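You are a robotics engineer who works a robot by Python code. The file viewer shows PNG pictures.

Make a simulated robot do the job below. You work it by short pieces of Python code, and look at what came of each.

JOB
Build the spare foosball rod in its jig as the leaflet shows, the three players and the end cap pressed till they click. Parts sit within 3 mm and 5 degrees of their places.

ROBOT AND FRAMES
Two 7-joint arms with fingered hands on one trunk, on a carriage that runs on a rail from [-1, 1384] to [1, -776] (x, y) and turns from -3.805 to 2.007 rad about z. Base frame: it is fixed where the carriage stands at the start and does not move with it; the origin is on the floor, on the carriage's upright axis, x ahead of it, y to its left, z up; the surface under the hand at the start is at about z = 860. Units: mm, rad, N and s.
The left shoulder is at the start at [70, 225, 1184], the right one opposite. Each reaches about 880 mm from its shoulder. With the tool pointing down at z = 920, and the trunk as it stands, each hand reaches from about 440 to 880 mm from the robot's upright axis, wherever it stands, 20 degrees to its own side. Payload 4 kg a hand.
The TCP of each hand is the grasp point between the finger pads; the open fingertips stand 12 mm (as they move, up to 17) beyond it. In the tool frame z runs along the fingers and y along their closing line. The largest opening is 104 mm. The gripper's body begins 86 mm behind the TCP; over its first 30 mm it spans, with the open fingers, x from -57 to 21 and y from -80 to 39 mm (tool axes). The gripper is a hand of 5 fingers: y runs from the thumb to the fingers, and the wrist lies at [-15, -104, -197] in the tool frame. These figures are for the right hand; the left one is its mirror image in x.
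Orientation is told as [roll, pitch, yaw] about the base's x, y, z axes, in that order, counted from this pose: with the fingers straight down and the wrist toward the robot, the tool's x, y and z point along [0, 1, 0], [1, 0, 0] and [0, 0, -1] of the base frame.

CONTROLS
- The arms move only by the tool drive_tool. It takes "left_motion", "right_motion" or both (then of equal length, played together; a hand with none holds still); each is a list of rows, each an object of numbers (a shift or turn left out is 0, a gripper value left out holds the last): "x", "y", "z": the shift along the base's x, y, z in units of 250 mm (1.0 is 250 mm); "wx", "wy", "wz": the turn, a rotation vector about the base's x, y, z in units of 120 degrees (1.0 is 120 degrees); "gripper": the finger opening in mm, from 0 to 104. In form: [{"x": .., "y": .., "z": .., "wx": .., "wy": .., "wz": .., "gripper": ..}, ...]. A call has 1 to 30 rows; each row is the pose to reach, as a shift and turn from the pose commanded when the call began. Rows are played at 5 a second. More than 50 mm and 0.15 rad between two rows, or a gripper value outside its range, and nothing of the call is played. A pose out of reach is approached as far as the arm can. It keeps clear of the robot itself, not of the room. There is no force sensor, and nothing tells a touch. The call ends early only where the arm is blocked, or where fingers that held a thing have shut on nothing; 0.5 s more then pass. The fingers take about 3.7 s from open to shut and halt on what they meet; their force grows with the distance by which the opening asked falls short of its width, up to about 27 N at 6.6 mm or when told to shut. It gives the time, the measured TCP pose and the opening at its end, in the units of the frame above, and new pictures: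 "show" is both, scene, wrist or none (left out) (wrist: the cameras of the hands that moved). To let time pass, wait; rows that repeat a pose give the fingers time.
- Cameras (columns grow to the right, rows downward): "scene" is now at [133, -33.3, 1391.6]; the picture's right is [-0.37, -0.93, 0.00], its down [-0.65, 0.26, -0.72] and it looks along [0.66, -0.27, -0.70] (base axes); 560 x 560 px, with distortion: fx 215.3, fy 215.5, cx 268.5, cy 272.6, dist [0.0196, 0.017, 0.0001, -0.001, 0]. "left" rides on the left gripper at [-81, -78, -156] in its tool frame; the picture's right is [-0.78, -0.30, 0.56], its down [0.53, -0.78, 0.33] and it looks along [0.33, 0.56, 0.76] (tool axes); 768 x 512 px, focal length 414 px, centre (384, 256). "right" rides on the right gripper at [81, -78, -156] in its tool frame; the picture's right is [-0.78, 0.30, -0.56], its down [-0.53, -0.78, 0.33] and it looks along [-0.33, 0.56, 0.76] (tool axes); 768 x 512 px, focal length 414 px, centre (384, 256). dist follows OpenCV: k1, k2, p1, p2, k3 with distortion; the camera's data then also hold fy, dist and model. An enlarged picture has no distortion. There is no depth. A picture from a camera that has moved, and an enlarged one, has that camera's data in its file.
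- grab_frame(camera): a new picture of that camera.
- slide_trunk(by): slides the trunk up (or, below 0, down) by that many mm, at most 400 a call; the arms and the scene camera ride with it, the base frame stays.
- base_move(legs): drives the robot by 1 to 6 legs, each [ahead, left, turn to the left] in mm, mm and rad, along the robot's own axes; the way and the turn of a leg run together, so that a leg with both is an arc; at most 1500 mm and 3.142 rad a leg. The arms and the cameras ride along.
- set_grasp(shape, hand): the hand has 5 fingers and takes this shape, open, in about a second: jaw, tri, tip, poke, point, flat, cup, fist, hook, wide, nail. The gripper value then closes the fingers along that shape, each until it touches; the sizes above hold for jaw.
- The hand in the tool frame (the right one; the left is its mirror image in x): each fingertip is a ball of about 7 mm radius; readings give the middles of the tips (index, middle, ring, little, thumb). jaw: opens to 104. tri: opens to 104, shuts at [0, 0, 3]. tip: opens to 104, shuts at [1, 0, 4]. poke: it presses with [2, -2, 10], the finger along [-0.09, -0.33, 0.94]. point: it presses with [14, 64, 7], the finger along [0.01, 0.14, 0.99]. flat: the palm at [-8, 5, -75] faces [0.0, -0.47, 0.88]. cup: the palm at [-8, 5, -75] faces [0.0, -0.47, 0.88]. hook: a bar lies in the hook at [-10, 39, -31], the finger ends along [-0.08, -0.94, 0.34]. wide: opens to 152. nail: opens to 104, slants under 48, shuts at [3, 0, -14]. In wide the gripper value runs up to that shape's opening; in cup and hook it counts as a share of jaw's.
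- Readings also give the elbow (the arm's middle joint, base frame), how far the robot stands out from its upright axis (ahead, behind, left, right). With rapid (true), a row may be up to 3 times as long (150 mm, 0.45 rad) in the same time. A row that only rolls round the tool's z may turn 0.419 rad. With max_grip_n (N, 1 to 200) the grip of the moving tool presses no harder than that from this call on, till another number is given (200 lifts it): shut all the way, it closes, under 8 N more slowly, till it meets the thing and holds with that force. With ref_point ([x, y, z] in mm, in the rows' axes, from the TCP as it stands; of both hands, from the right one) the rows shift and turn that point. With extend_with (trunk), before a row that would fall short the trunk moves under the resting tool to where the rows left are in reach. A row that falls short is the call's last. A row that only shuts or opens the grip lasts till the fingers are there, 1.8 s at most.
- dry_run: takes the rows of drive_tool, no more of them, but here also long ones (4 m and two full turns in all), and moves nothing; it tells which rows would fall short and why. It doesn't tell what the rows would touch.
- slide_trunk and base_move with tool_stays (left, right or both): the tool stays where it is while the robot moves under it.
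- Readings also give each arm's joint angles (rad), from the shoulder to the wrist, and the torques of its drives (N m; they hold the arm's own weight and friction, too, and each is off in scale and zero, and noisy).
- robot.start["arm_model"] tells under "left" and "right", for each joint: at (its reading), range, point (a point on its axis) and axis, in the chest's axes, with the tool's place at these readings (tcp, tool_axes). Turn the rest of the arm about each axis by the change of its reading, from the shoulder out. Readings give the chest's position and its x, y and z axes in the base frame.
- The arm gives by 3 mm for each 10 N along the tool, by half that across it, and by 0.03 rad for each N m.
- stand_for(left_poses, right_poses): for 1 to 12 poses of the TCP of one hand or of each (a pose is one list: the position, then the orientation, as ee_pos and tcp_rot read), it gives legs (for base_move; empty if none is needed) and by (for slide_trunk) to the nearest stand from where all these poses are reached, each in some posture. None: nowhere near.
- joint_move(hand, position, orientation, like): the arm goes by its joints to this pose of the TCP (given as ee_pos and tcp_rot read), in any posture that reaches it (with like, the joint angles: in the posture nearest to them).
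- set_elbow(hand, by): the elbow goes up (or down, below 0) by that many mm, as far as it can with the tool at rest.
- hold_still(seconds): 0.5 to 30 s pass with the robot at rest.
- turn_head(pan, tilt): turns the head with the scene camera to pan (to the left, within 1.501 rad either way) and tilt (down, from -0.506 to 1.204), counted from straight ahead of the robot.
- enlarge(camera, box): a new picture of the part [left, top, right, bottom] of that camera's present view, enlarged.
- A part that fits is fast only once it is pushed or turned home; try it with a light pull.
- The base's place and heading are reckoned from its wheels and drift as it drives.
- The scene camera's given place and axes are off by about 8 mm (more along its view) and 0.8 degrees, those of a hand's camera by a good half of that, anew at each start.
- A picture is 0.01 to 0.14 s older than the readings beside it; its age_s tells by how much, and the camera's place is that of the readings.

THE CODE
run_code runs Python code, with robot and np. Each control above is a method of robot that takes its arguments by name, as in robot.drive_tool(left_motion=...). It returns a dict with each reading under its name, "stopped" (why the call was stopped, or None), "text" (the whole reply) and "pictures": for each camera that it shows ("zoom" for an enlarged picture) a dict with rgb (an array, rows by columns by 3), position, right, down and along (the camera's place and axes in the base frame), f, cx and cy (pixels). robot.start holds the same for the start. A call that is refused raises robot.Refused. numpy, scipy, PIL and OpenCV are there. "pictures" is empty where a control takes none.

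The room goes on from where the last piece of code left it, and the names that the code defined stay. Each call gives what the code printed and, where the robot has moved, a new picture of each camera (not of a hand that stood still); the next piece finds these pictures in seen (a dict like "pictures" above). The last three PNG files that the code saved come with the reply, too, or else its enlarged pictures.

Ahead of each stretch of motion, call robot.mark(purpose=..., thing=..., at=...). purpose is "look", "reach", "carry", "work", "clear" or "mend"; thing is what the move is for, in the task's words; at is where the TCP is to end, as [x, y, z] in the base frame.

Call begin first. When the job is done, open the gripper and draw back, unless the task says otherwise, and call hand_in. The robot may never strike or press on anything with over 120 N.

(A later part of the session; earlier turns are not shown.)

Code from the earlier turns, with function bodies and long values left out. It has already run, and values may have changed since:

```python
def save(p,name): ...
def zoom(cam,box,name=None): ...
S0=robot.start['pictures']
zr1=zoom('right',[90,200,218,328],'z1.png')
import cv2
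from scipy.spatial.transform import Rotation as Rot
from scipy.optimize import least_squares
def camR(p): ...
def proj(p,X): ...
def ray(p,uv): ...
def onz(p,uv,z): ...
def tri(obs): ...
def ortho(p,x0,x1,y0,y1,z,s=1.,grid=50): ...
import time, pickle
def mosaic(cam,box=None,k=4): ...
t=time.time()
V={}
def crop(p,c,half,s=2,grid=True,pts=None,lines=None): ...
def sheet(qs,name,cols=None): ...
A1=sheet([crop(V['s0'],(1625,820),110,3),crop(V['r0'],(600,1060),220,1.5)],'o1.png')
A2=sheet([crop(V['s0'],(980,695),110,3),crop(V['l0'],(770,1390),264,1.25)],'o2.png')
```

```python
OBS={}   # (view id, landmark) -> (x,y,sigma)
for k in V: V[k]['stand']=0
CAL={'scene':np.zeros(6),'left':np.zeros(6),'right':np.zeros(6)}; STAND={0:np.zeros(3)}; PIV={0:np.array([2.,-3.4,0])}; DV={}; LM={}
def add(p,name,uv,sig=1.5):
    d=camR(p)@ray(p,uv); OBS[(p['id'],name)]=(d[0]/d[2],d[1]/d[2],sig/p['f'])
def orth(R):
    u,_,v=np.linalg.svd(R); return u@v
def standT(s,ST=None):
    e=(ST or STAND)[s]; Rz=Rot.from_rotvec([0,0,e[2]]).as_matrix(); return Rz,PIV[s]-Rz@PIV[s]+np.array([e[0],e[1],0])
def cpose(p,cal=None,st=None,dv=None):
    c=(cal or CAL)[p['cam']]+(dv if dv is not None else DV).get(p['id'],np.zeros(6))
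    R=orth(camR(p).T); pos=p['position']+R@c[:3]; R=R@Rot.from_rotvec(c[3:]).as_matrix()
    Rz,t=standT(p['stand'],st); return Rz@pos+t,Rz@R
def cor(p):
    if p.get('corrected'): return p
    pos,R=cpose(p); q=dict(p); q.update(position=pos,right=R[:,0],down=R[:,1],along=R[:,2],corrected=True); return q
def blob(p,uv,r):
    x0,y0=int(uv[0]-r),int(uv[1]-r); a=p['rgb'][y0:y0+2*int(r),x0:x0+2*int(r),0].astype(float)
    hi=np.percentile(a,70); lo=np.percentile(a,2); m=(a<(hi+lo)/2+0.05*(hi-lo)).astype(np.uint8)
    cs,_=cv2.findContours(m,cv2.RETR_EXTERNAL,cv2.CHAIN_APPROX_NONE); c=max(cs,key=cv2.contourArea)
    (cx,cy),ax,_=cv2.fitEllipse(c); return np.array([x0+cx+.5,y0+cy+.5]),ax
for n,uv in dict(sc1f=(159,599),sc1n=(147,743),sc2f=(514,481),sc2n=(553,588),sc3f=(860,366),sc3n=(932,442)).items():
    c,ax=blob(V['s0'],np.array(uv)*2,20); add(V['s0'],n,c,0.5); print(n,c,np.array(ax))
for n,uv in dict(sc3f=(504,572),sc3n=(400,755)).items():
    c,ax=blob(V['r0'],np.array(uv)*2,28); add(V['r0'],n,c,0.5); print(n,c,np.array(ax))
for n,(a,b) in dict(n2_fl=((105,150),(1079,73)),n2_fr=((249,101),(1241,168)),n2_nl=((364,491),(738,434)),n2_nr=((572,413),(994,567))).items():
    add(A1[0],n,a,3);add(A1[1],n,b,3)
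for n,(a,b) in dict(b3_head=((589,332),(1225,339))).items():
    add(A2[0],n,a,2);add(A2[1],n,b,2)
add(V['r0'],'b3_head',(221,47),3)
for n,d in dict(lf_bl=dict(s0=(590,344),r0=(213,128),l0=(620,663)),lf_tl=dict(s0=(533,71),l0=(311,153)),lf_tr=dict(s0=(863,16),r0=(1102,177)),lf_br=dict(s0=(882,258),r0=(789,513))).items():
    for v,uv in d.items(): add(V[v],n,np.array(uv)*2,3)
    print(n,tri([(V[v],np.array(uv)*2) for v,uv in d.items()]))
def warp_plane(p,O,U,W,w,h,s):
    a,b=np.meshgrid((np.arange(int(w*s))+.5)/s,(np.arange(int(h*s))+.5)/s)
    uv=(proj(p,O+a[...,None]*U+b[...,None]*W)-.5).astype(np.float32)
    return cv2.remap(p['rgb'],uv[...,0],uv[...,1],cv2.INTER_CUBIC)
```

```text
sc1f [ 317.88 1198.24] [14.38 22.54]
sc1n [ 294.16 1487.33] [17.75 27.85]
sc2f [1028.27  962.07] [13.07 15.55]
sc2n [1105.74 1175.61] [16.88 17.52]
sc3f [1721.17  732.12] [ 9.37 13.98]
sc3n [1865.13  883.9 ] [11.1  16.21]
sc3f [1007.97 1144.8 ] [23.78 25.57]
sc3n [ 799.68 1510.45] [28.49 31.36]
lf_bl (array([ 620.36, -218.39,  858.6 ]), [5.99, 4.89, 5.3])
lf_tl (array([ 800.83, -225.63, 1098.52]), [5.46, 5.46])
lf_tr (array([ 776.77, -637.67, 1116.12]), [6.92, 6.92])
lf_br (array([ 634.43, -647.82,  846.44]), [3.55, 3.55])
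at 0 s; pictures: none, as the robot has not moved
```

```python
# leaflet features: corners found in the scene picture, tracked into other views through a homography
g0=cv2.cvtColor(V['s0']['rgb'],cv2.COLOR_RGB2GRAY)
mk=np.zeros_like(g0); cv2.fillConvexPoly(mk,(np.array([(593,338),(538,74),(860,21),(878,255)])*2).astype(np.int32),255)
LF=cv2.goodFeaturesToTrack(g0,90,0.05,28,mask=mk,blockSize=9)[:,0]
sift=cv2.SIFT_create(); k0,d0=sift.detectAndCompute(g0,mk)
for i,c in enumerate(LF): add(V['s0'],f'L{i}',c+.5,0.5)
def leaf_match(p,H=None):
    g=cv2.cvtColor(p['rgb'],cv2.COLOR_RGB2GRAY)
    if H is None:
        P=np.array([LM[n] for n in('lf_bl','lf_tl','lf_tr','lf_br')])
        H=cv2.getPerspectiveTransform((proj(cor(V['s0']),P)-.5).astype(np.float32),(proj(cor(p),P)-.5).astype(np.float32))
    for it in range(2):
        w=cv2.warpPerspective(cv2.GaussianBlur(g,(0,0),0.8),H,g0.shape[::-1],flags=cv2.INTER_LINEAR|cv2.WARP_INVERSE_MAP)
        if it==1: break
        k1,d1=sift.detectAndCompute(w,cv2.dilate(mk,np.ones((61,61),np.uint8)))
        if d1 is None or len(k1)<8: return 0
        ms=[a for a,b in cv2.BFMatcher().knnMatch(d1,d0,k=2) if a.distance<.8*b.distance and np.linalg.norm(np.array(k1[a.queryIdx].pt)-k0[a.trainIdx].pt)<80]
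        if len(ms)<8: return 0
        H2,inl=cv2.findHomography(np.array([k0[m.trainIdx].pt for m in ms]),np.array([k1[m.queryIdx].pt for m in ms]),cv2.RANSAC,2.)
        H=H@H2
    n=0
    for i,c in enumerate(LF):
        x,y=int(c[0]),int(c[1]); R=14
        T=g0[y-R:y+R+1,x-R:x+R+1]; S=w[y-R-4:y+R+5,x-R-4:x+R+5]
        if S.min()==0 and (S==0).mean()>0.02 and T.min()>0: continue
        m=cv2.matchTemplate(S,T,cv2.TM_CCOEFF_NORMED); j,k=np.unravel_index(m.argmax(),m.shape)
        if m.max()<0.9 or j in(0,8) or k in(0,8): continue
        dx=k-4+.5*(m[j,k-1]-m[j,k+1])/(m[j,k-1]-2*m[j,k]+m[j,k+1]); dy=j-4+.5*(m[j-1,k]-m[j+1,k])/(m[j-1,k]-2*m[j,k]+m[j+1,k])
        u=H@np.array([x+dx,y+dy,1]); add(p,f'L{i}',u[:2]/u[2]+.5,0.8); n+=1
    return n
def obsray(v,o):
    pos,R=cpose(V[v]); d=R@np.array([o[0],o[1],1]); return pos,d/np.linalg.norm(d)
def init_lm():
    names={}
    for (v,n),o in OBS.items(): names.setdefault(n,[]).append((v,o))
    for n,l in names.items():
        if n in LM: continue
        if len(l)>=2:
            A=np.zeros((3,3));b=np.zeros(3)
            for v,o in l:
                pos,d=obsray(v,o);M=np.eye(3)-np.outer(d,d);A+=M;b+=M@pos
            LM[n]=np.linalg.solve(A,b)
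        elif n.startswith('sc'):
            pos,d=obsray(*l[0]); LM[n]=pos+d*(868-pos[2])/d[2]
init_lm()
print(leaf_match(V['r0']),leaf_match(V['l0']))
def BA(verbose=True):
    from scipy.sparse import lil_matrix
    init_lm()
    ob=[(v,n,o) for (v,n),o in OBS.items() if n in LM]
    names=sorted({n for _,n,_ in ob}); ni={n:i for i,n in enumerate(names)}
    views=sorted({v for v,_,_ in ob}); vi={v:i for i,v in enumerate(views)}; sts=[s for s in STAND if s!=0]
    cams=['scene','left','right']; sc6=np.array([1,1,1,1e-3,1e-3,1e-3])
    x0=np.concatenate([CAL[c]/sc6 for c in cams]+[STAND[s]/[1,1,1e-3] for s in sts]+[DV.get(v,np.zeros(6))/sc6 for v in views]+[LM[n] for n in names])
    iv=np.array([vi[v] for v,_,_ in ob]); il=np.array([ni[n] for _,n,_ in ob]); O=np.array([o for _,_,o in ob])
    def un(x):
        cal={c:x[6*i:6*i+6]*sc6 for i,c in enumerate(cams)}; k=18
        st={0:np.zeros(3)}; st.update({s:x[k+3*i:k+3*i+3]*[1,1,1e-3] for i,s in enumerate(sts)}); k+=3*len(sts)
        dv={v:x[k+6*i:k+6*i+6]*sc6 for i,v in enumerate(views)}; k+=6*len(views)
        return cal,st,dv,x[k:].reshape(-1,3)
    scs=[ni[n] for n in names if n.startswith('sc')]
    def res(x):
        cal,st,dv,L=un(x); ps=[cpose(V[v],cal,st,dv) for v in views]
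        P=np.array([p for p,_ in ps]); R=np.array([r for _,r in ps])
        Y=np.einsum('nij,ni->nj',R[iv],L[il]-P[iv]); e=((Y[:,:2]/Y[:,2:]-O[:,:2])/O[:,2:]).ravel()
        e=np.sign(e)*np.sqrt(2*4*(np.sqrt(1+e*e/4)-1)+1e-18)
        out=[e]
        for c in cams: out.append(cal[c]/(np.array([5,5,9,.009,.009,.009])*(1 if c=='scene' else .6)))
        for s in sts: out.append(st[s]/[8,15,.015])
        for v in views: out.append(dv[v]/(np.array([.3,.3,.3,.0012,.0012,.0012])))
        out.append((L[scs,2]-L[scs,2].mean())/0.1)
        return np.concatenate(out)
    s=least_squares(res,x0,method='lm' if len(x0)<500 else 'trf',max_nfev=20000 if len(x0)<500 else 25); cal,st,dv,L=un(s.x)
    CAL.update(cal);STAND.update(st);DV.update(dv);LM.update({n:L[i] for i,n in enumerate(names)})
    sd=np.sqrt(np.diag(np.linalg.inv(s.jac.T@s.jac))); e=s.fun[:2*len(ob)].reshape(-1,2)
    if verbose:
        for i,c in enumerate(cams): print(c,cal[c]/sc6,'+-',sd[6*i:6*i+6])
        for q in sts: print('stand',q,st[q]/[1,1,1e-3])
        for v in views[-40:]: print(v,(iv==vi[v]).sum(),'rms %.2f'%np.sqrt((e[iv==vi[v]]**2).mean()),dv[v]/sc6)
        SD=sd[-3*len(names):].reshape(-1,3)
        for n in names:
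            if n[0]!='L' and n[0]!='T': print(n,LM[n],'+-',SD[ni[n]],'max res %.1f'%np.abs(e[il==ni[n]]).max())
BA()
```

```text
48 28
scene [ -0.1    0.34 -17.17  10.18  -7.56  -0.77] +- [3.23 3.35 4.11 3.76 4.29 3.61]
left [ 1.71  0.31 -0.11 -3.77  1.73  3.67] +- [2.57 2.41 3.6  3.93 4.17 3.96]
right [ 0.04 -1.88  3.66  0.46  4.39  0.93] +- [2.35 2.64 3.34 3.95 3.79 3.5 ]
l0 31 rms 0.09 [ 0.02  0.   -0.   -0.19  0.09  0.18]
r0 58 rms 0.11 [ 0.   -0.02  0.01  0.02  0.22  0.05]
s0 83 rms 0.13 [-0.    0.   -0.02  0.18 -0.13 -0.01]
b3_head [ 633.06 -153.83  871.24] +- [4.33 3.07 6.47] max res 0.6
lf_bl [ 621.06 -218.3   862.88] +- [4.29 2.88 6.68] max res 0.7
lf_br [ 633.75 -644.38  858.49] +- [5.99 5.91 8.37] max res 0.3
lf_tl [ 773.   -216.02 1125.12] +- [6.   2.75 5.02] max res 0.2
lf_tr [ 780.91 -639.01 1123.51] +- [7.78 5.64 5.04] max res 0.1
n2_fl [ 479.2  -371.12  886.82] +- [3.31 2.85 6.27] max res 0.2
n2_fr [ 479.27 -400.82  887.19] +- [3.33 3.   6.29] max res 0.0
n2_nl [ 398.39 -366.24  891.54] +- [3.   2.79 6.16] max res 0.2
n2_nr [ 398.27 -406.33  892.3 ] +- [3.03 2.98 6.19] max res 0.5
sc1f [472.78 220.67 869.28] +- [4.02 6.52 6.42] max res 0.0
sc1n [361.32 220.25 869.28] +- [3.52 6.5  6.42] max res 0.0
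sc2f [473.34 -83.63 869.28] +- [3.46 3.32 6.42] max res 0.0
sc2n [362.13 -84.17 869.28] +- [3.02 3.29 6.42] max res 0.0
sc3f [ 473.91 -481.85  869.28] +- [3.36 3.5  6.42] max res 0.3
sc3n [ 363.1  -482.4   869.29] +- [3.05 3.47 6.42] max res 0.4
at 0 s; pictures: none, as the robot has not moved
```

```python
s0,r0,l0=[cor(V[k]) for k in('s0','r0','l0')]
save(ortho(l0,600,810,-190,130,871.3,4.5,10),'o1.png')
save(np.hstack([ortho(r0,385,490,-425,-350,891.9,9,10),ortho(s0,385,490,-425,-350,891.9,9,10)]),'o2.png')
for nm,uv in dict(foot=(707,303),foot2=(753,306),leg=(836,311),torso0=(903,318),g0=(1009,326),g1=(1080,331),torso1=(1146,335),head=(1225,339),top=(1282,342),s1=(960,250),s2=(955,393),sh1=(868,258),sh2=(866,369),lg1=(795,269),lg2=(793,346)).items():
    print(nm,onz(cor(A2[1]),uv,871.3))
A3=sheet([crop(V['s0'],(330,1130),(330,330),2)],'o3.png')
```

```text
Traceback (most recent call last):
  File "code10", line 6, in <module>
    print(nm,onz(cor(A2[1]),uv,871.3))
                 ~~~^^^^^^^
  File "code8", line 17, in cor
    pos,R=cpose(p); q=dict(p); q.update(position=pos,right=R[:,0],down=R[:,1],along=R[:,2],corrected=True); return q
          ~~~~~^^^
  File "code8", line 14, in cpose
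    Rz,t=standT(p['stand'],st); return Rz@pos+t,Rz@R
                ~^^^^^^^^^
KeyError: 'stand'
at 0 s; pictures: o1.png, o2.png
```

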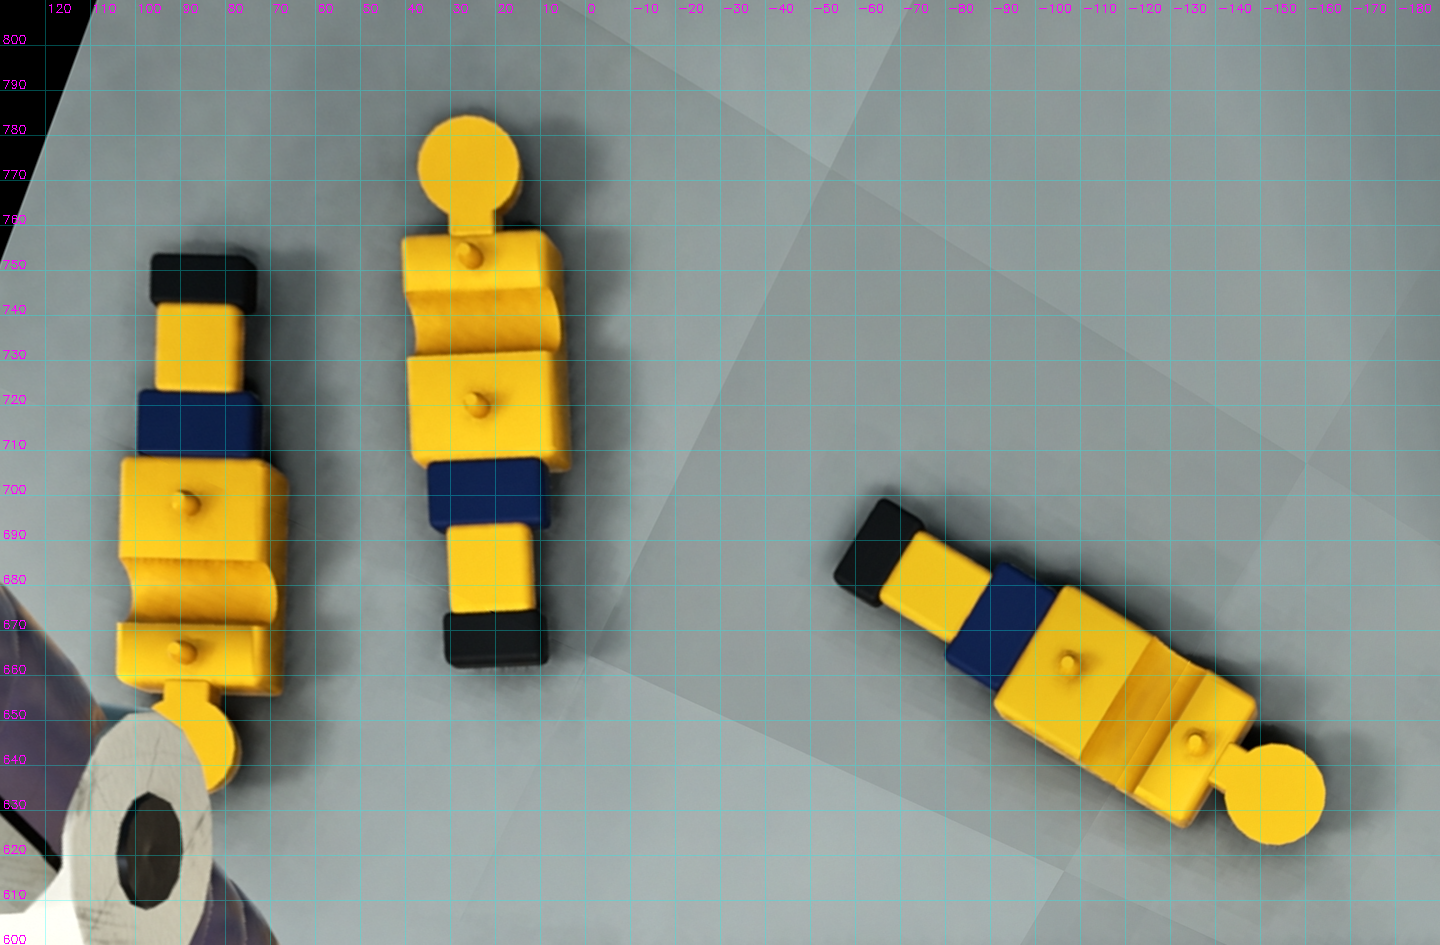

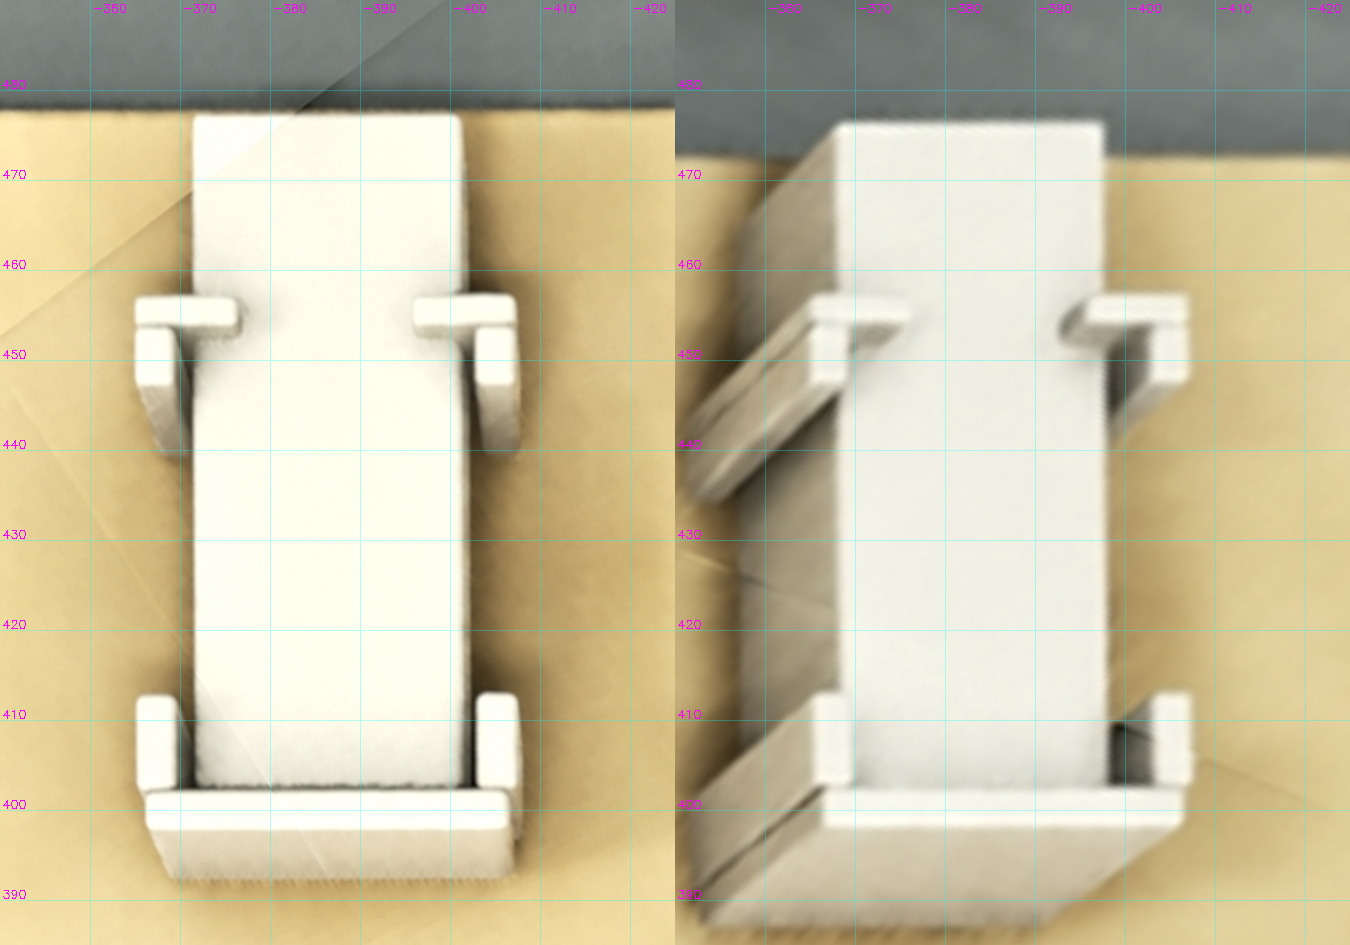

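```python
R0=np.array([[0,1,0],[1,0,0],[0,0,-1]],float).T
def rpy2R(r): return Rot.from_euler('xyz',r).as_matrix()@R0
def R2rpy(R): return Rot.from_matrix(R@R0.T).as_euler('xyz')
def rot(ax,deg):
    a={'x':[1,0,0],'y':[0,1,0],'z':[0,0,1]}[ax] if isinstance(ax,str) else np.array(ax)/np.linalg.norm(ax)
    return Rot.from_rotvec(np.array(a)*np.radians(deg)).as_matrix()
def toolR(yaw,lean=0): return rot('z',yaw)@R0@rot('y',lean)   # lean>0: fingers point toward tool +x
ST=dict(robot.start)
CMD={'left':[np.array([618.9,-86.4,1210.]),R0.copy()],'right':[np.array([356.,-501.,1170.5]),R0.copy()]}
GR={'left':104.,'right':104.}
AM=robot.start['arm_model']
def fk(h,q):
    m=AM[h]; R=np.eye(3); t=np.zeros(3); pts=[]
    for i in range(7):
        p=np.array(m['point'][i]); pts.append(R@p+t); a=np.array(m['axis'][i]); Ri=Rot.from_rotvec(a/np.linalg.norm(a)*(q[i]-m['at'][i])).as_matrix()
        t=t+R@(p-Ri@p); R=R@Ri
    return R@np.array(m['tcp'])+t,R@np.array(m['tool_axes']).T,np.array(pts)
def ik(h,p,R,q0=None,chest=(0,0,1184),head=0):
    m=AM[h]; q0=np.array(q0 if q0 is not None else ST[h+'_joint angles']); lo,hi=np.array(m['range']).T; Rc=rot('z',head)
    pl=Rc.T@(np.array(p)-chest); Rl=Rc.T@R
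    def f(q):
        a,b,_=fk(h,q); return np.r_[a-pl,200*Rot.from_matrix(orth(b@Rl.T)).as_rotvec(),0.5*(q-q0)]
    s=least_squares(f,np.clip(q0,lo+.03,hi-.03),bounds=(lo+.02,hi-.02)); return s.x,np.linalg.norm(s.fun[:6]),fk(h,s.x)[2]@Rc.T+chest
def path(h,wps,v=38,w=0.12,n=None,blend=0.35):
    """flowing path from the commanded pose through waypoints (pos,R); corners rounded, eased ends"""
    P=[CMD[h][0]]+[np.array(a,float) for a,_ in wps]; Rs=[CMD[h][1]]
    for _,b in wps: Rs.append(Rs[-1] if b is None else b)
    L=[max(np.linalg.norm(P[i+1]-P[i])/v,Rot.from_matrix(Rs[i+1]@Rs[i].T).magnitude()/w,1e-3) for i in range(len(wps))]
    T=np.r_[0,np.cumsum(L)]
    def lin(s):
        i=min(max(np.searchsorted(T,s)-1,0),len(L)-1); a=(s-T[i])/L[i]
        return P[i]+a*(P[i+1]-P[i]),Rot.from_rotvec(a*Rot.from_matrix(Rs[i+1]@Rs[i].T).as_rotvec()).as_matrix()@Rs[i]
    def at(s):
        p,R=lin(s)
        for i in range(1,len(L)):
            b=blend*min(L[i-1],L[i])
            if b>0 and abs(s-T[i])<b:
                a=(s-T[i]+b)/(2*b); p=(1-a)**2*lin(T[i]-b)[0]+2*a*(1-a)*P[i]+a*a*lin(T[i]+b)[0]
        return p,R
    if n is None: n=int(np.ceil(T[-1]))+(2 if T[-1]>2 else 0)
    wt=np.ones(n)
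    if n>=5: wt[[0,-1]]=0.33; wt[[1,-2]]=0.7
    return [at(s) for s in np.cumsum(wt)/wt.sum()*T[-1]]
def rows(h,poses,grip=None):
    out=[]
    for i,(p,R) in enumerate(poses):
        d=(p-CMD[h][0])/250; r=np.degrees(Rot.from_matrix(R@CMD[h][1].T).as_rotvec())/120
        o=dict(zip(('x','y','z','wx','wy','wz'),map(float,np.r_[d,r])))
        if grip is not None: o['gripper']=float(grip[i] if np.ndim(grip) else grip)
        out.append(o)
    return out
def upd(r):
    ST.update({k:v for k,v in r.items() if k!='pictures'}); return r
def meas(h): return np.array(ST[h+'_ee_pos'],float),rpy2R(ST[h+'_tcp_rot'])
def tell(h):
    p,R=meas(h)
    print(h,'t',ST['t'],'pos',p,'err',p-CMD[h][0],'rot err',np.degrees(Rot.from_matrix(R@CMD[h][1].T).as_rotvec()),'grip',ST[h+'_grip_width'])
    print('  q',np.array(ST[h+'_joint angles']),'tau',np.array(ST[h+'_joint torques']),'elbow',ST[h+'_elbow'],'chest',ST['chest position']); print('  tips',np.array(ST[h+'_fingertips']).tolist())
def play(left=None,right=None,gl=None,gr=None,**kw):
    ps={h:p for h,p in(('left',left),('right',right)) if p is not None}; gs={'left':gl,'right':gr}; n=len(next(iter(ps.values())))
    k=int(np.ceil(n/30)); cuts=np.linspace(0,n,k+1).astype(int)
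    for a,b in zip(cuts[:-1],cuts[1:]):
        r=upd(robot.drive_tool(**{h+'_motion':rows(h,p[a:b],gs[h][a:b] if np.ndim(gs[h]) else gs[h]) for h,p in ps.items()},**kw))
        for h,p in ps.items():
            CMD[h]=[p[b-1][0].copy(),p[b-1][1].copy()]
        if r['stopped']: print('STOPPED',r['stopped']); print(r['text']); break
    extra=[l for l in r['text'].split('\n') if l.split(':')[0] not in r]
    if extra: print(extra)
    for h in ps: tell(h)
    return r
def go(h,wps,grip=None,v=38,w=0.12,n=None,blend=0.35,**kw):
    ps=path(h,wps,v,w,n,blend); return play(**{h:ps,'gl' if h=='left' else 'gr':grip},**kw)
def dry(h,wps):
    r=robot.dry_run(**{h+'_motion':rows(h,[(np.array(p,float),R) for p,R in wps])}); print(r['text'])
def chain(h,wps,q=None,**kw):
    for p,R in wps:
        q,e,pts=ik(h,p,R,q,**kw); print(np.array(p),q,'err %.1f'%e,'elbow',pts[3],'wrist',pts[5])
    return q
WL=[((727,24,960),toolR(-87,25)),((727,24,875),toolR(-87,25)),((600,-100,1000),toolR(-87,25)),((421,-386,905),toolR(-90,25)),((550,-150,1000),toolR(0,10)),((691,88,960),toolR(89,-10)),((691,88,875),toolR(89,-10)),((560,-50,980),toolR(0,-10)),((421,-191,905),toolR(-90,-10))]
chain('left',WL); dry('left',WL)
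WR=[((560,-200,1050),toolR(-20,0)),((657,-113,960),toolR(-31,0)),((657,-113,875),toolR(-31,0)),((500,-250,980),toolR(20,0)),((421,-582,905),toolR(90,0))]
chain('right',WR); dry('right',WR)
```

```text
[727  24 960] [ 1.05  0.07 -0.49  1.05  0.9  -1.34 -1.21] err 0.0 elbow [ 374.29  238.16 1031.62] wrist [ 651.88  124.65 1145.14]
[727  24 875] [ 0.95  0.06 -0.5   0.97  0.9  -1.19 -1.31] err 0.0 elbow [ 356.64  234.58 1000.34] wrist [ 651.88  124.66 1060.13]
[ 600 -100 1000] [ 0.92 -0.08 -0.61  1.52  0.68 -1.51 -0.78] err 0.0 elbow [348.66 186.36 992.06] wrist [ 524.89    0.64 1185.15]
[ 421 -386  905] [ 1.22 -0.38 -1.57  1.26  0.73 -0.88  0.08] err 29.4 elbow [ 359.29   79.88 1078.  ] wrist [ 355.74 -240.76 1079.4 ]
[ 550 -150 1000] [ 1.33 -0.21 -1.25  1.33  0.54 -1.87  1.18] err 0.0 elbow [ 390.01  134.33 1110.8 ] wrist [ 445.6  -169.52 1196.9 ]
[691  88 960] [ 1.38 -0.02 -1.26  0.83  0.61 -1.99  2.25] err 0.0 elbow [ 404.76  200.65 1126.33] wrist [ 640.21  -15.56 1151.68]
[691  88 875] [ 1.27 -0.05 -1.3   0.74  0.57 -1.84  2.29] err 0.0 elbow [ 394.74  189.69 1087.65] wrist [ 640.21  -15.57 1066.68]
[560 -50 980] [ 1.35  0.31 -1.35  1.78  0.78 -1.5   1.46] err 0.0 elbow [ 393.09  308.54 1116.04] wrist [ 455.59   -1.01 1171.7 ]
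[ 421 -191  905] [ 1.09  0.02 -1.24  1.48  1.35 -1.22 -0.22] err 0.0 elbow [ 374.16  212.34 1031.31] wrist [ 470.05  -86.58 1096.68]
left hand would fall short: row 4, 5 (row 4: the arm would meet the robot's body; short by 59.0 mm and 0.0 rad; another posture of the arm reaches the last pose; with extend_with the robot looks for a place from which the rows are in reach)
left fingertips at the last pose, as now bent (base frame): [[415.0, -249.0, 903.0], [431.0, -250.0, 899.0], [449.0, -251.0, 900.0], [467.0, -248.0, 916.0], [421.0, -132.0, 903.0]]
[ 560 -200 1050] [-1.02  2.38  1.08  1.99  1.24 -1.31  1.6 ] err 0.0 elbow [ 294.24 -447.08 1312.2 ] wrist [ 456.75 -178.35 1247.28]
[ 657 -113  960] [-1.13  2.55  0.94  1.78  1.14 -1.    1.87] err 73.1 elbow [ 337.97 -402.46 1296.85] wrist [ 511.84 -163.14 1173.01]
[ 657 -113  875] [-1.13  2.55  0.75  1.82  1.02 -0.79  2.02] err 105.2 elbow [ 337.9  -404.58 1293.63] wrist [ 499.9  -192.95 1115.28]
[ 500 -250  980] [-0.53  2.55  0.1   2.17  0.89 -0.19  1.49] err 0.0 elbow [ 229.12 -414.22 1418.33] wrist [ 406.99 -299.78 1177.27]
[ 421 -582  905] [-0.96  2.2  -0.23  1.03  0.14  1.41  0.64] err 0.0 elbow [ 242.31 -502.71 1280.02] wrist [ 435.99 -686.4  1102.3 ]
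right hand would fall short: row 2, 3, 4 (row 2: joint 1, 2 at its end (1 is at the shoulder); short by 88.0 mm and 0.122 rad; another posture of the arm reaches the last pose; with extend_with the robot looks for a place from which the rows are in reach)
right fingertips at the last pose, as now bent (base frame): [[415.0, -524.0, 902.0], [432.0, -523.0, 901.0], [449.0, -523.0, 905.0], [464.0, -525.0, 924.0], [421.0, -641.0, 903.0]]
at 0 s; pictures: scene
```

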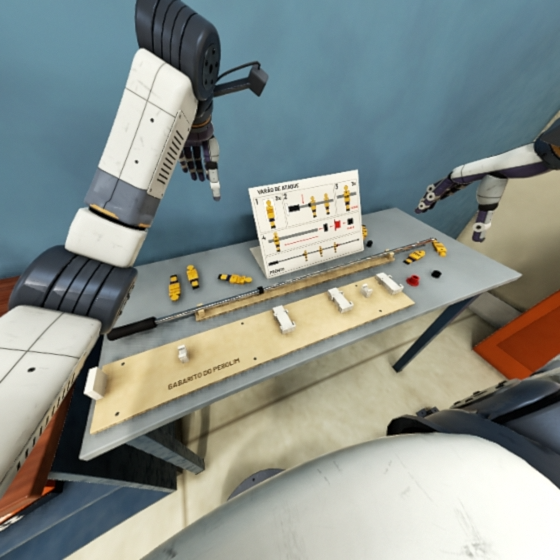

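```python
WR=[((657,-113,960),toolR(-31,0)),((657,-113,875),toolR(-31,0)),((500,-250,980),toolR(20,0)),((421,-582,905),toolR(90,0)),((500,-250,1000),toolR(90,-10)),((727,24,960),toolR(93,-25)),((727,24,875),toolR(93,-25)),((550,-150,980),toolR(93,-25)),((421,-386,905),toolR(90,-25))]
for seed in ([1.0,0.1,-0.6,1.2,0.6,-1.5,0.5],[1.0,0.1,0.6,1.2,0.6,-1.5,0.5],[1.0,0.1,0.6,1.2,-0.6,-1.5,0.5]):
    chain('right',WR,seed); print()
dry('right',[((520,-400,1080),toolR(0,0)),((560,-200,1020),toolR(-20,0))]+WR[:4])
dry('right',[((500,-330,1030),toolR(-10,0))]+WR[:4])
dry('right',[((500,-330,1030),toolR(45,-10))]+WR[5:])
r=robot.stand_for(right_poses=[list(map(float,np.r_[p,R2rpy(R)])) for p,R in WR]); print(r['text'])
```

```text
[ 657 -113  960] [ 0.96  0.16 -0.69  1.48  0.1  -1.88  1.06] err 0.0 elbow [ 355.53 -264.88 1002.57] wrist [ 559.78  -72.07 1157.29]
[ 657 -113  875] [ 0.83  0.17 -0.74  1.43  0.05 -1.71  1.12] err 0.0 elbow [ 329.59 -269.46  967.96] wrist [ 559.78  -72.06 1072.29]
[ 500 -250  980] [ 0.52  0.75 -0.21  2.17  0.89 -1.67  0.29] err 0.0 elbow [ 211.77 -452.6   973.91] wrist [ 407.03 -299.81 1177.3 ]
[ 421 -582  905] [ 0.5   1.11 -0.05  1.03  1.59 -1.99 -1.85] err 0.0 elbow [ 160.32 -528.62 1058.74] wrist [ 436.06 -686.45 1102.26]
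[ 500 -250 1000] [ 0.68  0.71 -0.19  1.85  1.49 -1.81 -0.94] err 0.0 elbow [ 248.8  -444.28  994.32] wrist [ 480.58 -354.42 1196.9 ]
[727  24 960] [ 1.14  0.02 -0.62  0.91  1.03 -1.27 -1.27] err 0.0 elbow [ 385.87 -219.16 1056.62] wrist [ 662.84  -83.94 1145.16]
[727  24 875] [ 1.04 -0.   -0.63  0.82  1.03 -1.14 -1.39] err 0.0 elbow [ 371.34 -213.05 1025.62] wrist [ 662.85  -83.95 1060.15]
[ 550 -150  980] [ 0.7   0.57 -0.39  1.9   1.24 -1.54 -1.01] err 0.0 elbow [ 272.04 -401.23  973.87] wrist [ 485.84 -257.93 1165.16]
[ 421 -386  905] [-0.01  0.66  0.5   1.97  1.43 -1.78 -1.56] err 0.0 elbow [  84.23 -439.8   920.  ] wrist [ 351.29 -490.45 1090.15]

[ 657 -113  960] [ 0.82 -0.08 -0.37  1.48 -0.29 -1.85  0.76] err 0.0 elbow [ 330.29 -190.26  967.03] wrist [ 559.79  -72.08 1157.29]
[ 657 -113  875] [ 0.69 -0.06 -0.4   1.43 -0.3  -1.68  0.83] err 0.0 elbow [ 299.03 -196.81  933.43] wrist [ 559.78  -72.07 1072.29]
[ 500 -250  980] [ 0.48  0.36  0.04  2.17  0.62 -1.96 -0.01] err 0.0 elbow [ 234.12 -346.28  911.26] wrist [ 407.04 -299.83 1177.3 ]
[ 421 -582  905] [ 0.5   1.11 -0.05  1.03  1.59 -1.99 -1.85] err 0.0 elbow [ 160.32 -528.62 1058.74] wrist [ 436.06 -686.45 1102.26]
[ 500 -250 1000] [ 0.68  0.71 -0.19  1.85  1.49 -1.81 -0.94] err 0.0 elbow [ 248.8  -444.28  994.31] wrist [ 480.58 -354.42 1196.9 ]
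[727  24 960] [ 1.14  0.02 -0.62  0.91  1.03 -1.27 -1.27] err 0.0 elbow [ 385.87 -219.16 1056.62] wrist [ 662.84  -83.94 1145.16]
[727  24 875] [ 1.04 -0.   -0.63  0.82  1.03 -1.14 -1.39] err 0.0 elbow [ 371.34 -213.05 1025.62] wrist [ 662.85  -83.95 1060.15]
[ 550 -150  980] [ 0.7   0.57 -0.39  1.9   1.24 -1.54 -1.01] err 0.0 elbow [ 272.05 -401.23  973.87] wrist [ 485.84 -257.93 1165.16]
[ 421 -386  905] [-0.01  0.66  0.5   1.97  1.43 -1.78 -1.56] err 0.0 elbow [  84.23 -439.79  920.  ] wrist [ 351.29 -490.45 1090.15]

[ 657 -113  960] [ 0.76 -0.38 -0.03  1.48 -0.69 -1.7   0.47] err 0.0 elbow [301.55 -97.89 968.92] wrist [ 559.78  -72.09 1157.3 ]
[ 657 -113  875] [ 0.62 -0.36 -0.03  1.43 -0.67 -1.52  0.55] err 0.0 elbow [ 271.11 -105.08  936.59] wrist [ 559.78  -72.09 1072.3 ]
[ 500 -250  980] [ 0.59 -0.38  0.46  2.21 -0.17 -1.99 -0.85] err 26.6 elbow [ 261.04 -106.72  927.98] wrist [ 397.6  -283.38 1158.15]
[ 421 -582  905] [ 0.5   1.11 -0.05  1.03  1.59 -1.99 -1.85] err 0.0 elbow [ 160.31 -528.62 1058.74] wrist [ 436.06 -686.45 1102.26]
[ 500 -250 1000] [ 0.68  0.71 -0.19  1.85  1.49 -1.81 -0.94] err 0.0 elbow [ 248.8  -444.27  994.31] wrist [ 480.58 -354.42 1196.9 ]
[727  24 960] [ 1.14  0.02 -0.62  0.91  1.03 -1.27 -1.27] err 0.0 elbow [ 385.87 -219.16 1056.62] wrist [ 662.84  -83.94 1145.16]
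[727  24 875] [ 1.04 -0.   -0.63  0.82  1.03 -1.14 -1.39] err 0.0 elbow [ 371.34 -213.05 1025.62] wrist [ 662.85  -83.95 1060.15]
[ 550 -150  980] [ 0.7   0.57 -0.39  1.9   1.24 -1.54 -1.01] err 0.0 elbow [ 272.05 -401.22  973.86] wrist [ 485.84 -257.93 1165.16]
[ 421 -386  905] [-0.01  0.65  0.5   1.97  1.43 -1.78 -1.56] err 0.0 elbow [  84.24 -439.79  920.  ] wrist [ 351.29 -490.45 1090.15]

right hand would fall short: row 3, 4, 5 (row 3: joint 1, 2 at its end (1 is at the shoulder); short by 84.0 mm and 0.122 rad; another posture of the arm reaches the last pose; with extend_with the robot looks for a place from which the rows are in reach)
right fingertips at the last pose, as now bent (base frame): [[415.0, -524.0, 902.0], [432.0, -523.0, 901.0], [449.0, -523.0, 905.0], [464.0, -525.0, 924.0], [421.0, -641.0, 903.0]]
right hand would fall short: row 2 (row 2: the arm would meet the other arm; short by 33.0 mm and 0.052 rad; another posture of the arm reaches the last pose; with extend_with the robot looks for a place from which the rows are in reach)
right fingertips at the last pose, as now bent (base frame): [[415.0, -524.0, 902.0], [432.0, -523.0, 901.0], [449.0, -523.0, 905.0], [464.0, -525.0, 924.0], [421.0, -641.0, 903.0]]
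every row is in reach
right fingertips at the last pose, as now bent (base frame): [[417.0, -328.0, 900.0], [432.0, -327.0, 906.0], [446.0, -327.0, 917.0], [452.0, -329.0, 940.0], [422.0, -445.0, 903.0]]
legs: [[0.1, -74.0, 0.0], [0.0, 0.0, 0.524]]
by: 0.0
at 0 s; pictures: scene
```

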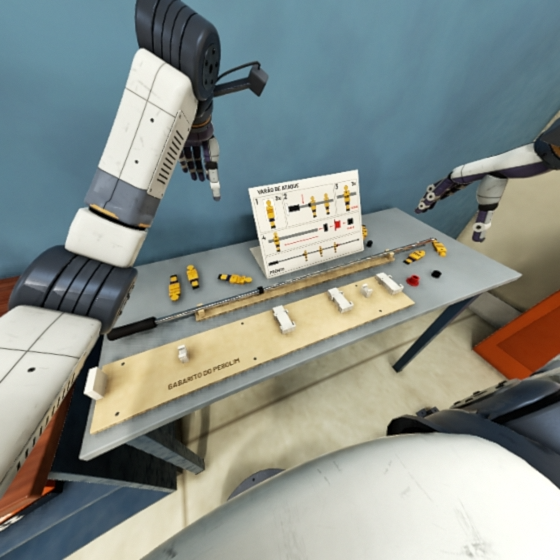

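```python
robot.mark(purpose='reach',thing='back half of the first player',at=[691,88,875])
r=upd(robot.set_grasp(shape='tip',hand='left')); print(r['text'])
r=robot.dry_run(left_motion=rows('left',path('left',[((688,88,945),toolR(89,-8))]),48)); print({k:v for k,v in r.items() if k!='pictures'})
```

```text
t: 0.9
left_ee_pos: [618.7, -86.4, 1210.4]
left_tcp_rot: [0.001, 0.0, 0.0]
left_grip_width: 103.2
left_shape: tip
left_fingertips: [[-0.3, 58.2, 2.5], [8.9, -4.4, -42.5], [25.4, -7.8, -50.7], [36.2, -10.2, -54.7], [-0.5, -59.7, 1.7]]
left_joint angles: [1.517, -0.267, -0.611, 1.131, 0.332, -1.972, 0.728]
left_joint torques: [19.1, 0.35, 3.26, 3.6, -0.27, 0.31, -0.03]
left_elbow: [395.4, 121.7, 1183.1]
right_ee_pos: [356.5, -500.7, 1170.5]
right_tcp_rot: [0.0, 0.0, 0.0]
right_grip_width: 103.6
right_shape: jaw
right_fingertips: [[6.5, 57.6, 3.3], [-10.9, 59.3, 3.6], [-28.2, 58.9, 0.1], [-42.8, 57.3, -19.2], [0.2, -58.7, 2.2]]
right_joint angles: [0.061, 1.255, 0.923, 2.005, 1.452, -1.962, 0.19]
right_joint torques: [4.22, 16.3, 5.28, 0.44, -0.18, 0.78, -0.17]
right_elbow: [89.6, -551.2, 1095.2]
trunk travel left (down, up): [-679.0, 261.0]
robot x, y, heading: [2.0, -3.4, -0.0]
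stands out: [686.0, 228.0, 1605.0, 996.0]
chest position: [-0.1, -1.1, 1182.6]
chest axes: [[1.0, 0.0, 0.0], [0.0, 1.0, 0.0], [0.0, 0.0, 1.0]]
head pan, tilt: [-0.382, 0.773]
{'stopped': None, 'text': 'every row is in reach\nleft fingertips at the last pose, as now bent (base frame): [[690.0, 146.0, 942.0], [673.0, 84.0, 986.0], [656.0, 81.0, 991.0], [645.0, 79.0, 994.0], [687.0, 29.0, 943.0]]', 'every row is in reach': '', 'left fingertips at the last pose, as now bent (base frame)': [[690.0, 146.0, 942.0], [673.0, 84.0, 986.0], [656.0, 81.0, 991.0], [645.0, 79.0, 994.0], [687.0, 29.0, 943.0]]}
at 1 s; pictures: scene
```

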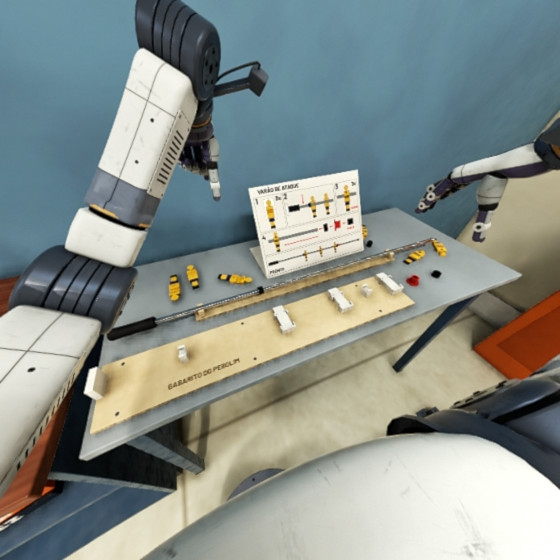

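```python
CUR=0
def shot(cam,id,box=None,k=2):
    p=mosaic(cam,box,k); p.update(id=id,stand=CUR)
    if cam!='scene': p['tcp']=meas(cam); p['cmd']=[a.copy() for a in CMD[cam]]; p['tips']=np.array(ST[cam+'_fingertips'])
    V[id]=p; return p
def small(p,name,w=1500):
    s=min(1,w/p['rgb'].shape[1]); q=dict(p); q.update(f=p['f']*s,cx=p['cx']*s,cy=p['cy']*s,rgb=cv2.resize(p['rgb'],None,fx=s,fy=s,interpolation=cv2.INTER_AREA)); save(q,name); return q
Rb1=toolR(89,-8)
r=go('left',[((691,88,935),Rb1)],grip=46)
p=shot('left','l1',k=3); q1=small(p,'o1.png')
```

```text
left t 4.5 pos [692.1  87.8 934.3] err [ 1.1 -0.2 -0.7] rot err [ 0.11 -0.08 -0.25] grip 46.4
  q [ 1.45 -0.03 -1.5   0.76  0.86 -1.88  2.3 ] tau [21.19 -0.62  4.11  1.79 -0.43 -0.32 -0.05] elbow [405.7, 197.9, 1142.1] chest [0.6, 0.1, 1182.8]
  tips [[-0.3, 29.8, 3.7], [9.1, -3.2, -46.7], [25.1, -6.8, -54.9], [36.2, -9.8, -62.4], [0.1, -31.1, 3.0]]
at 4 s; pictures: scene, left, o1.png
```

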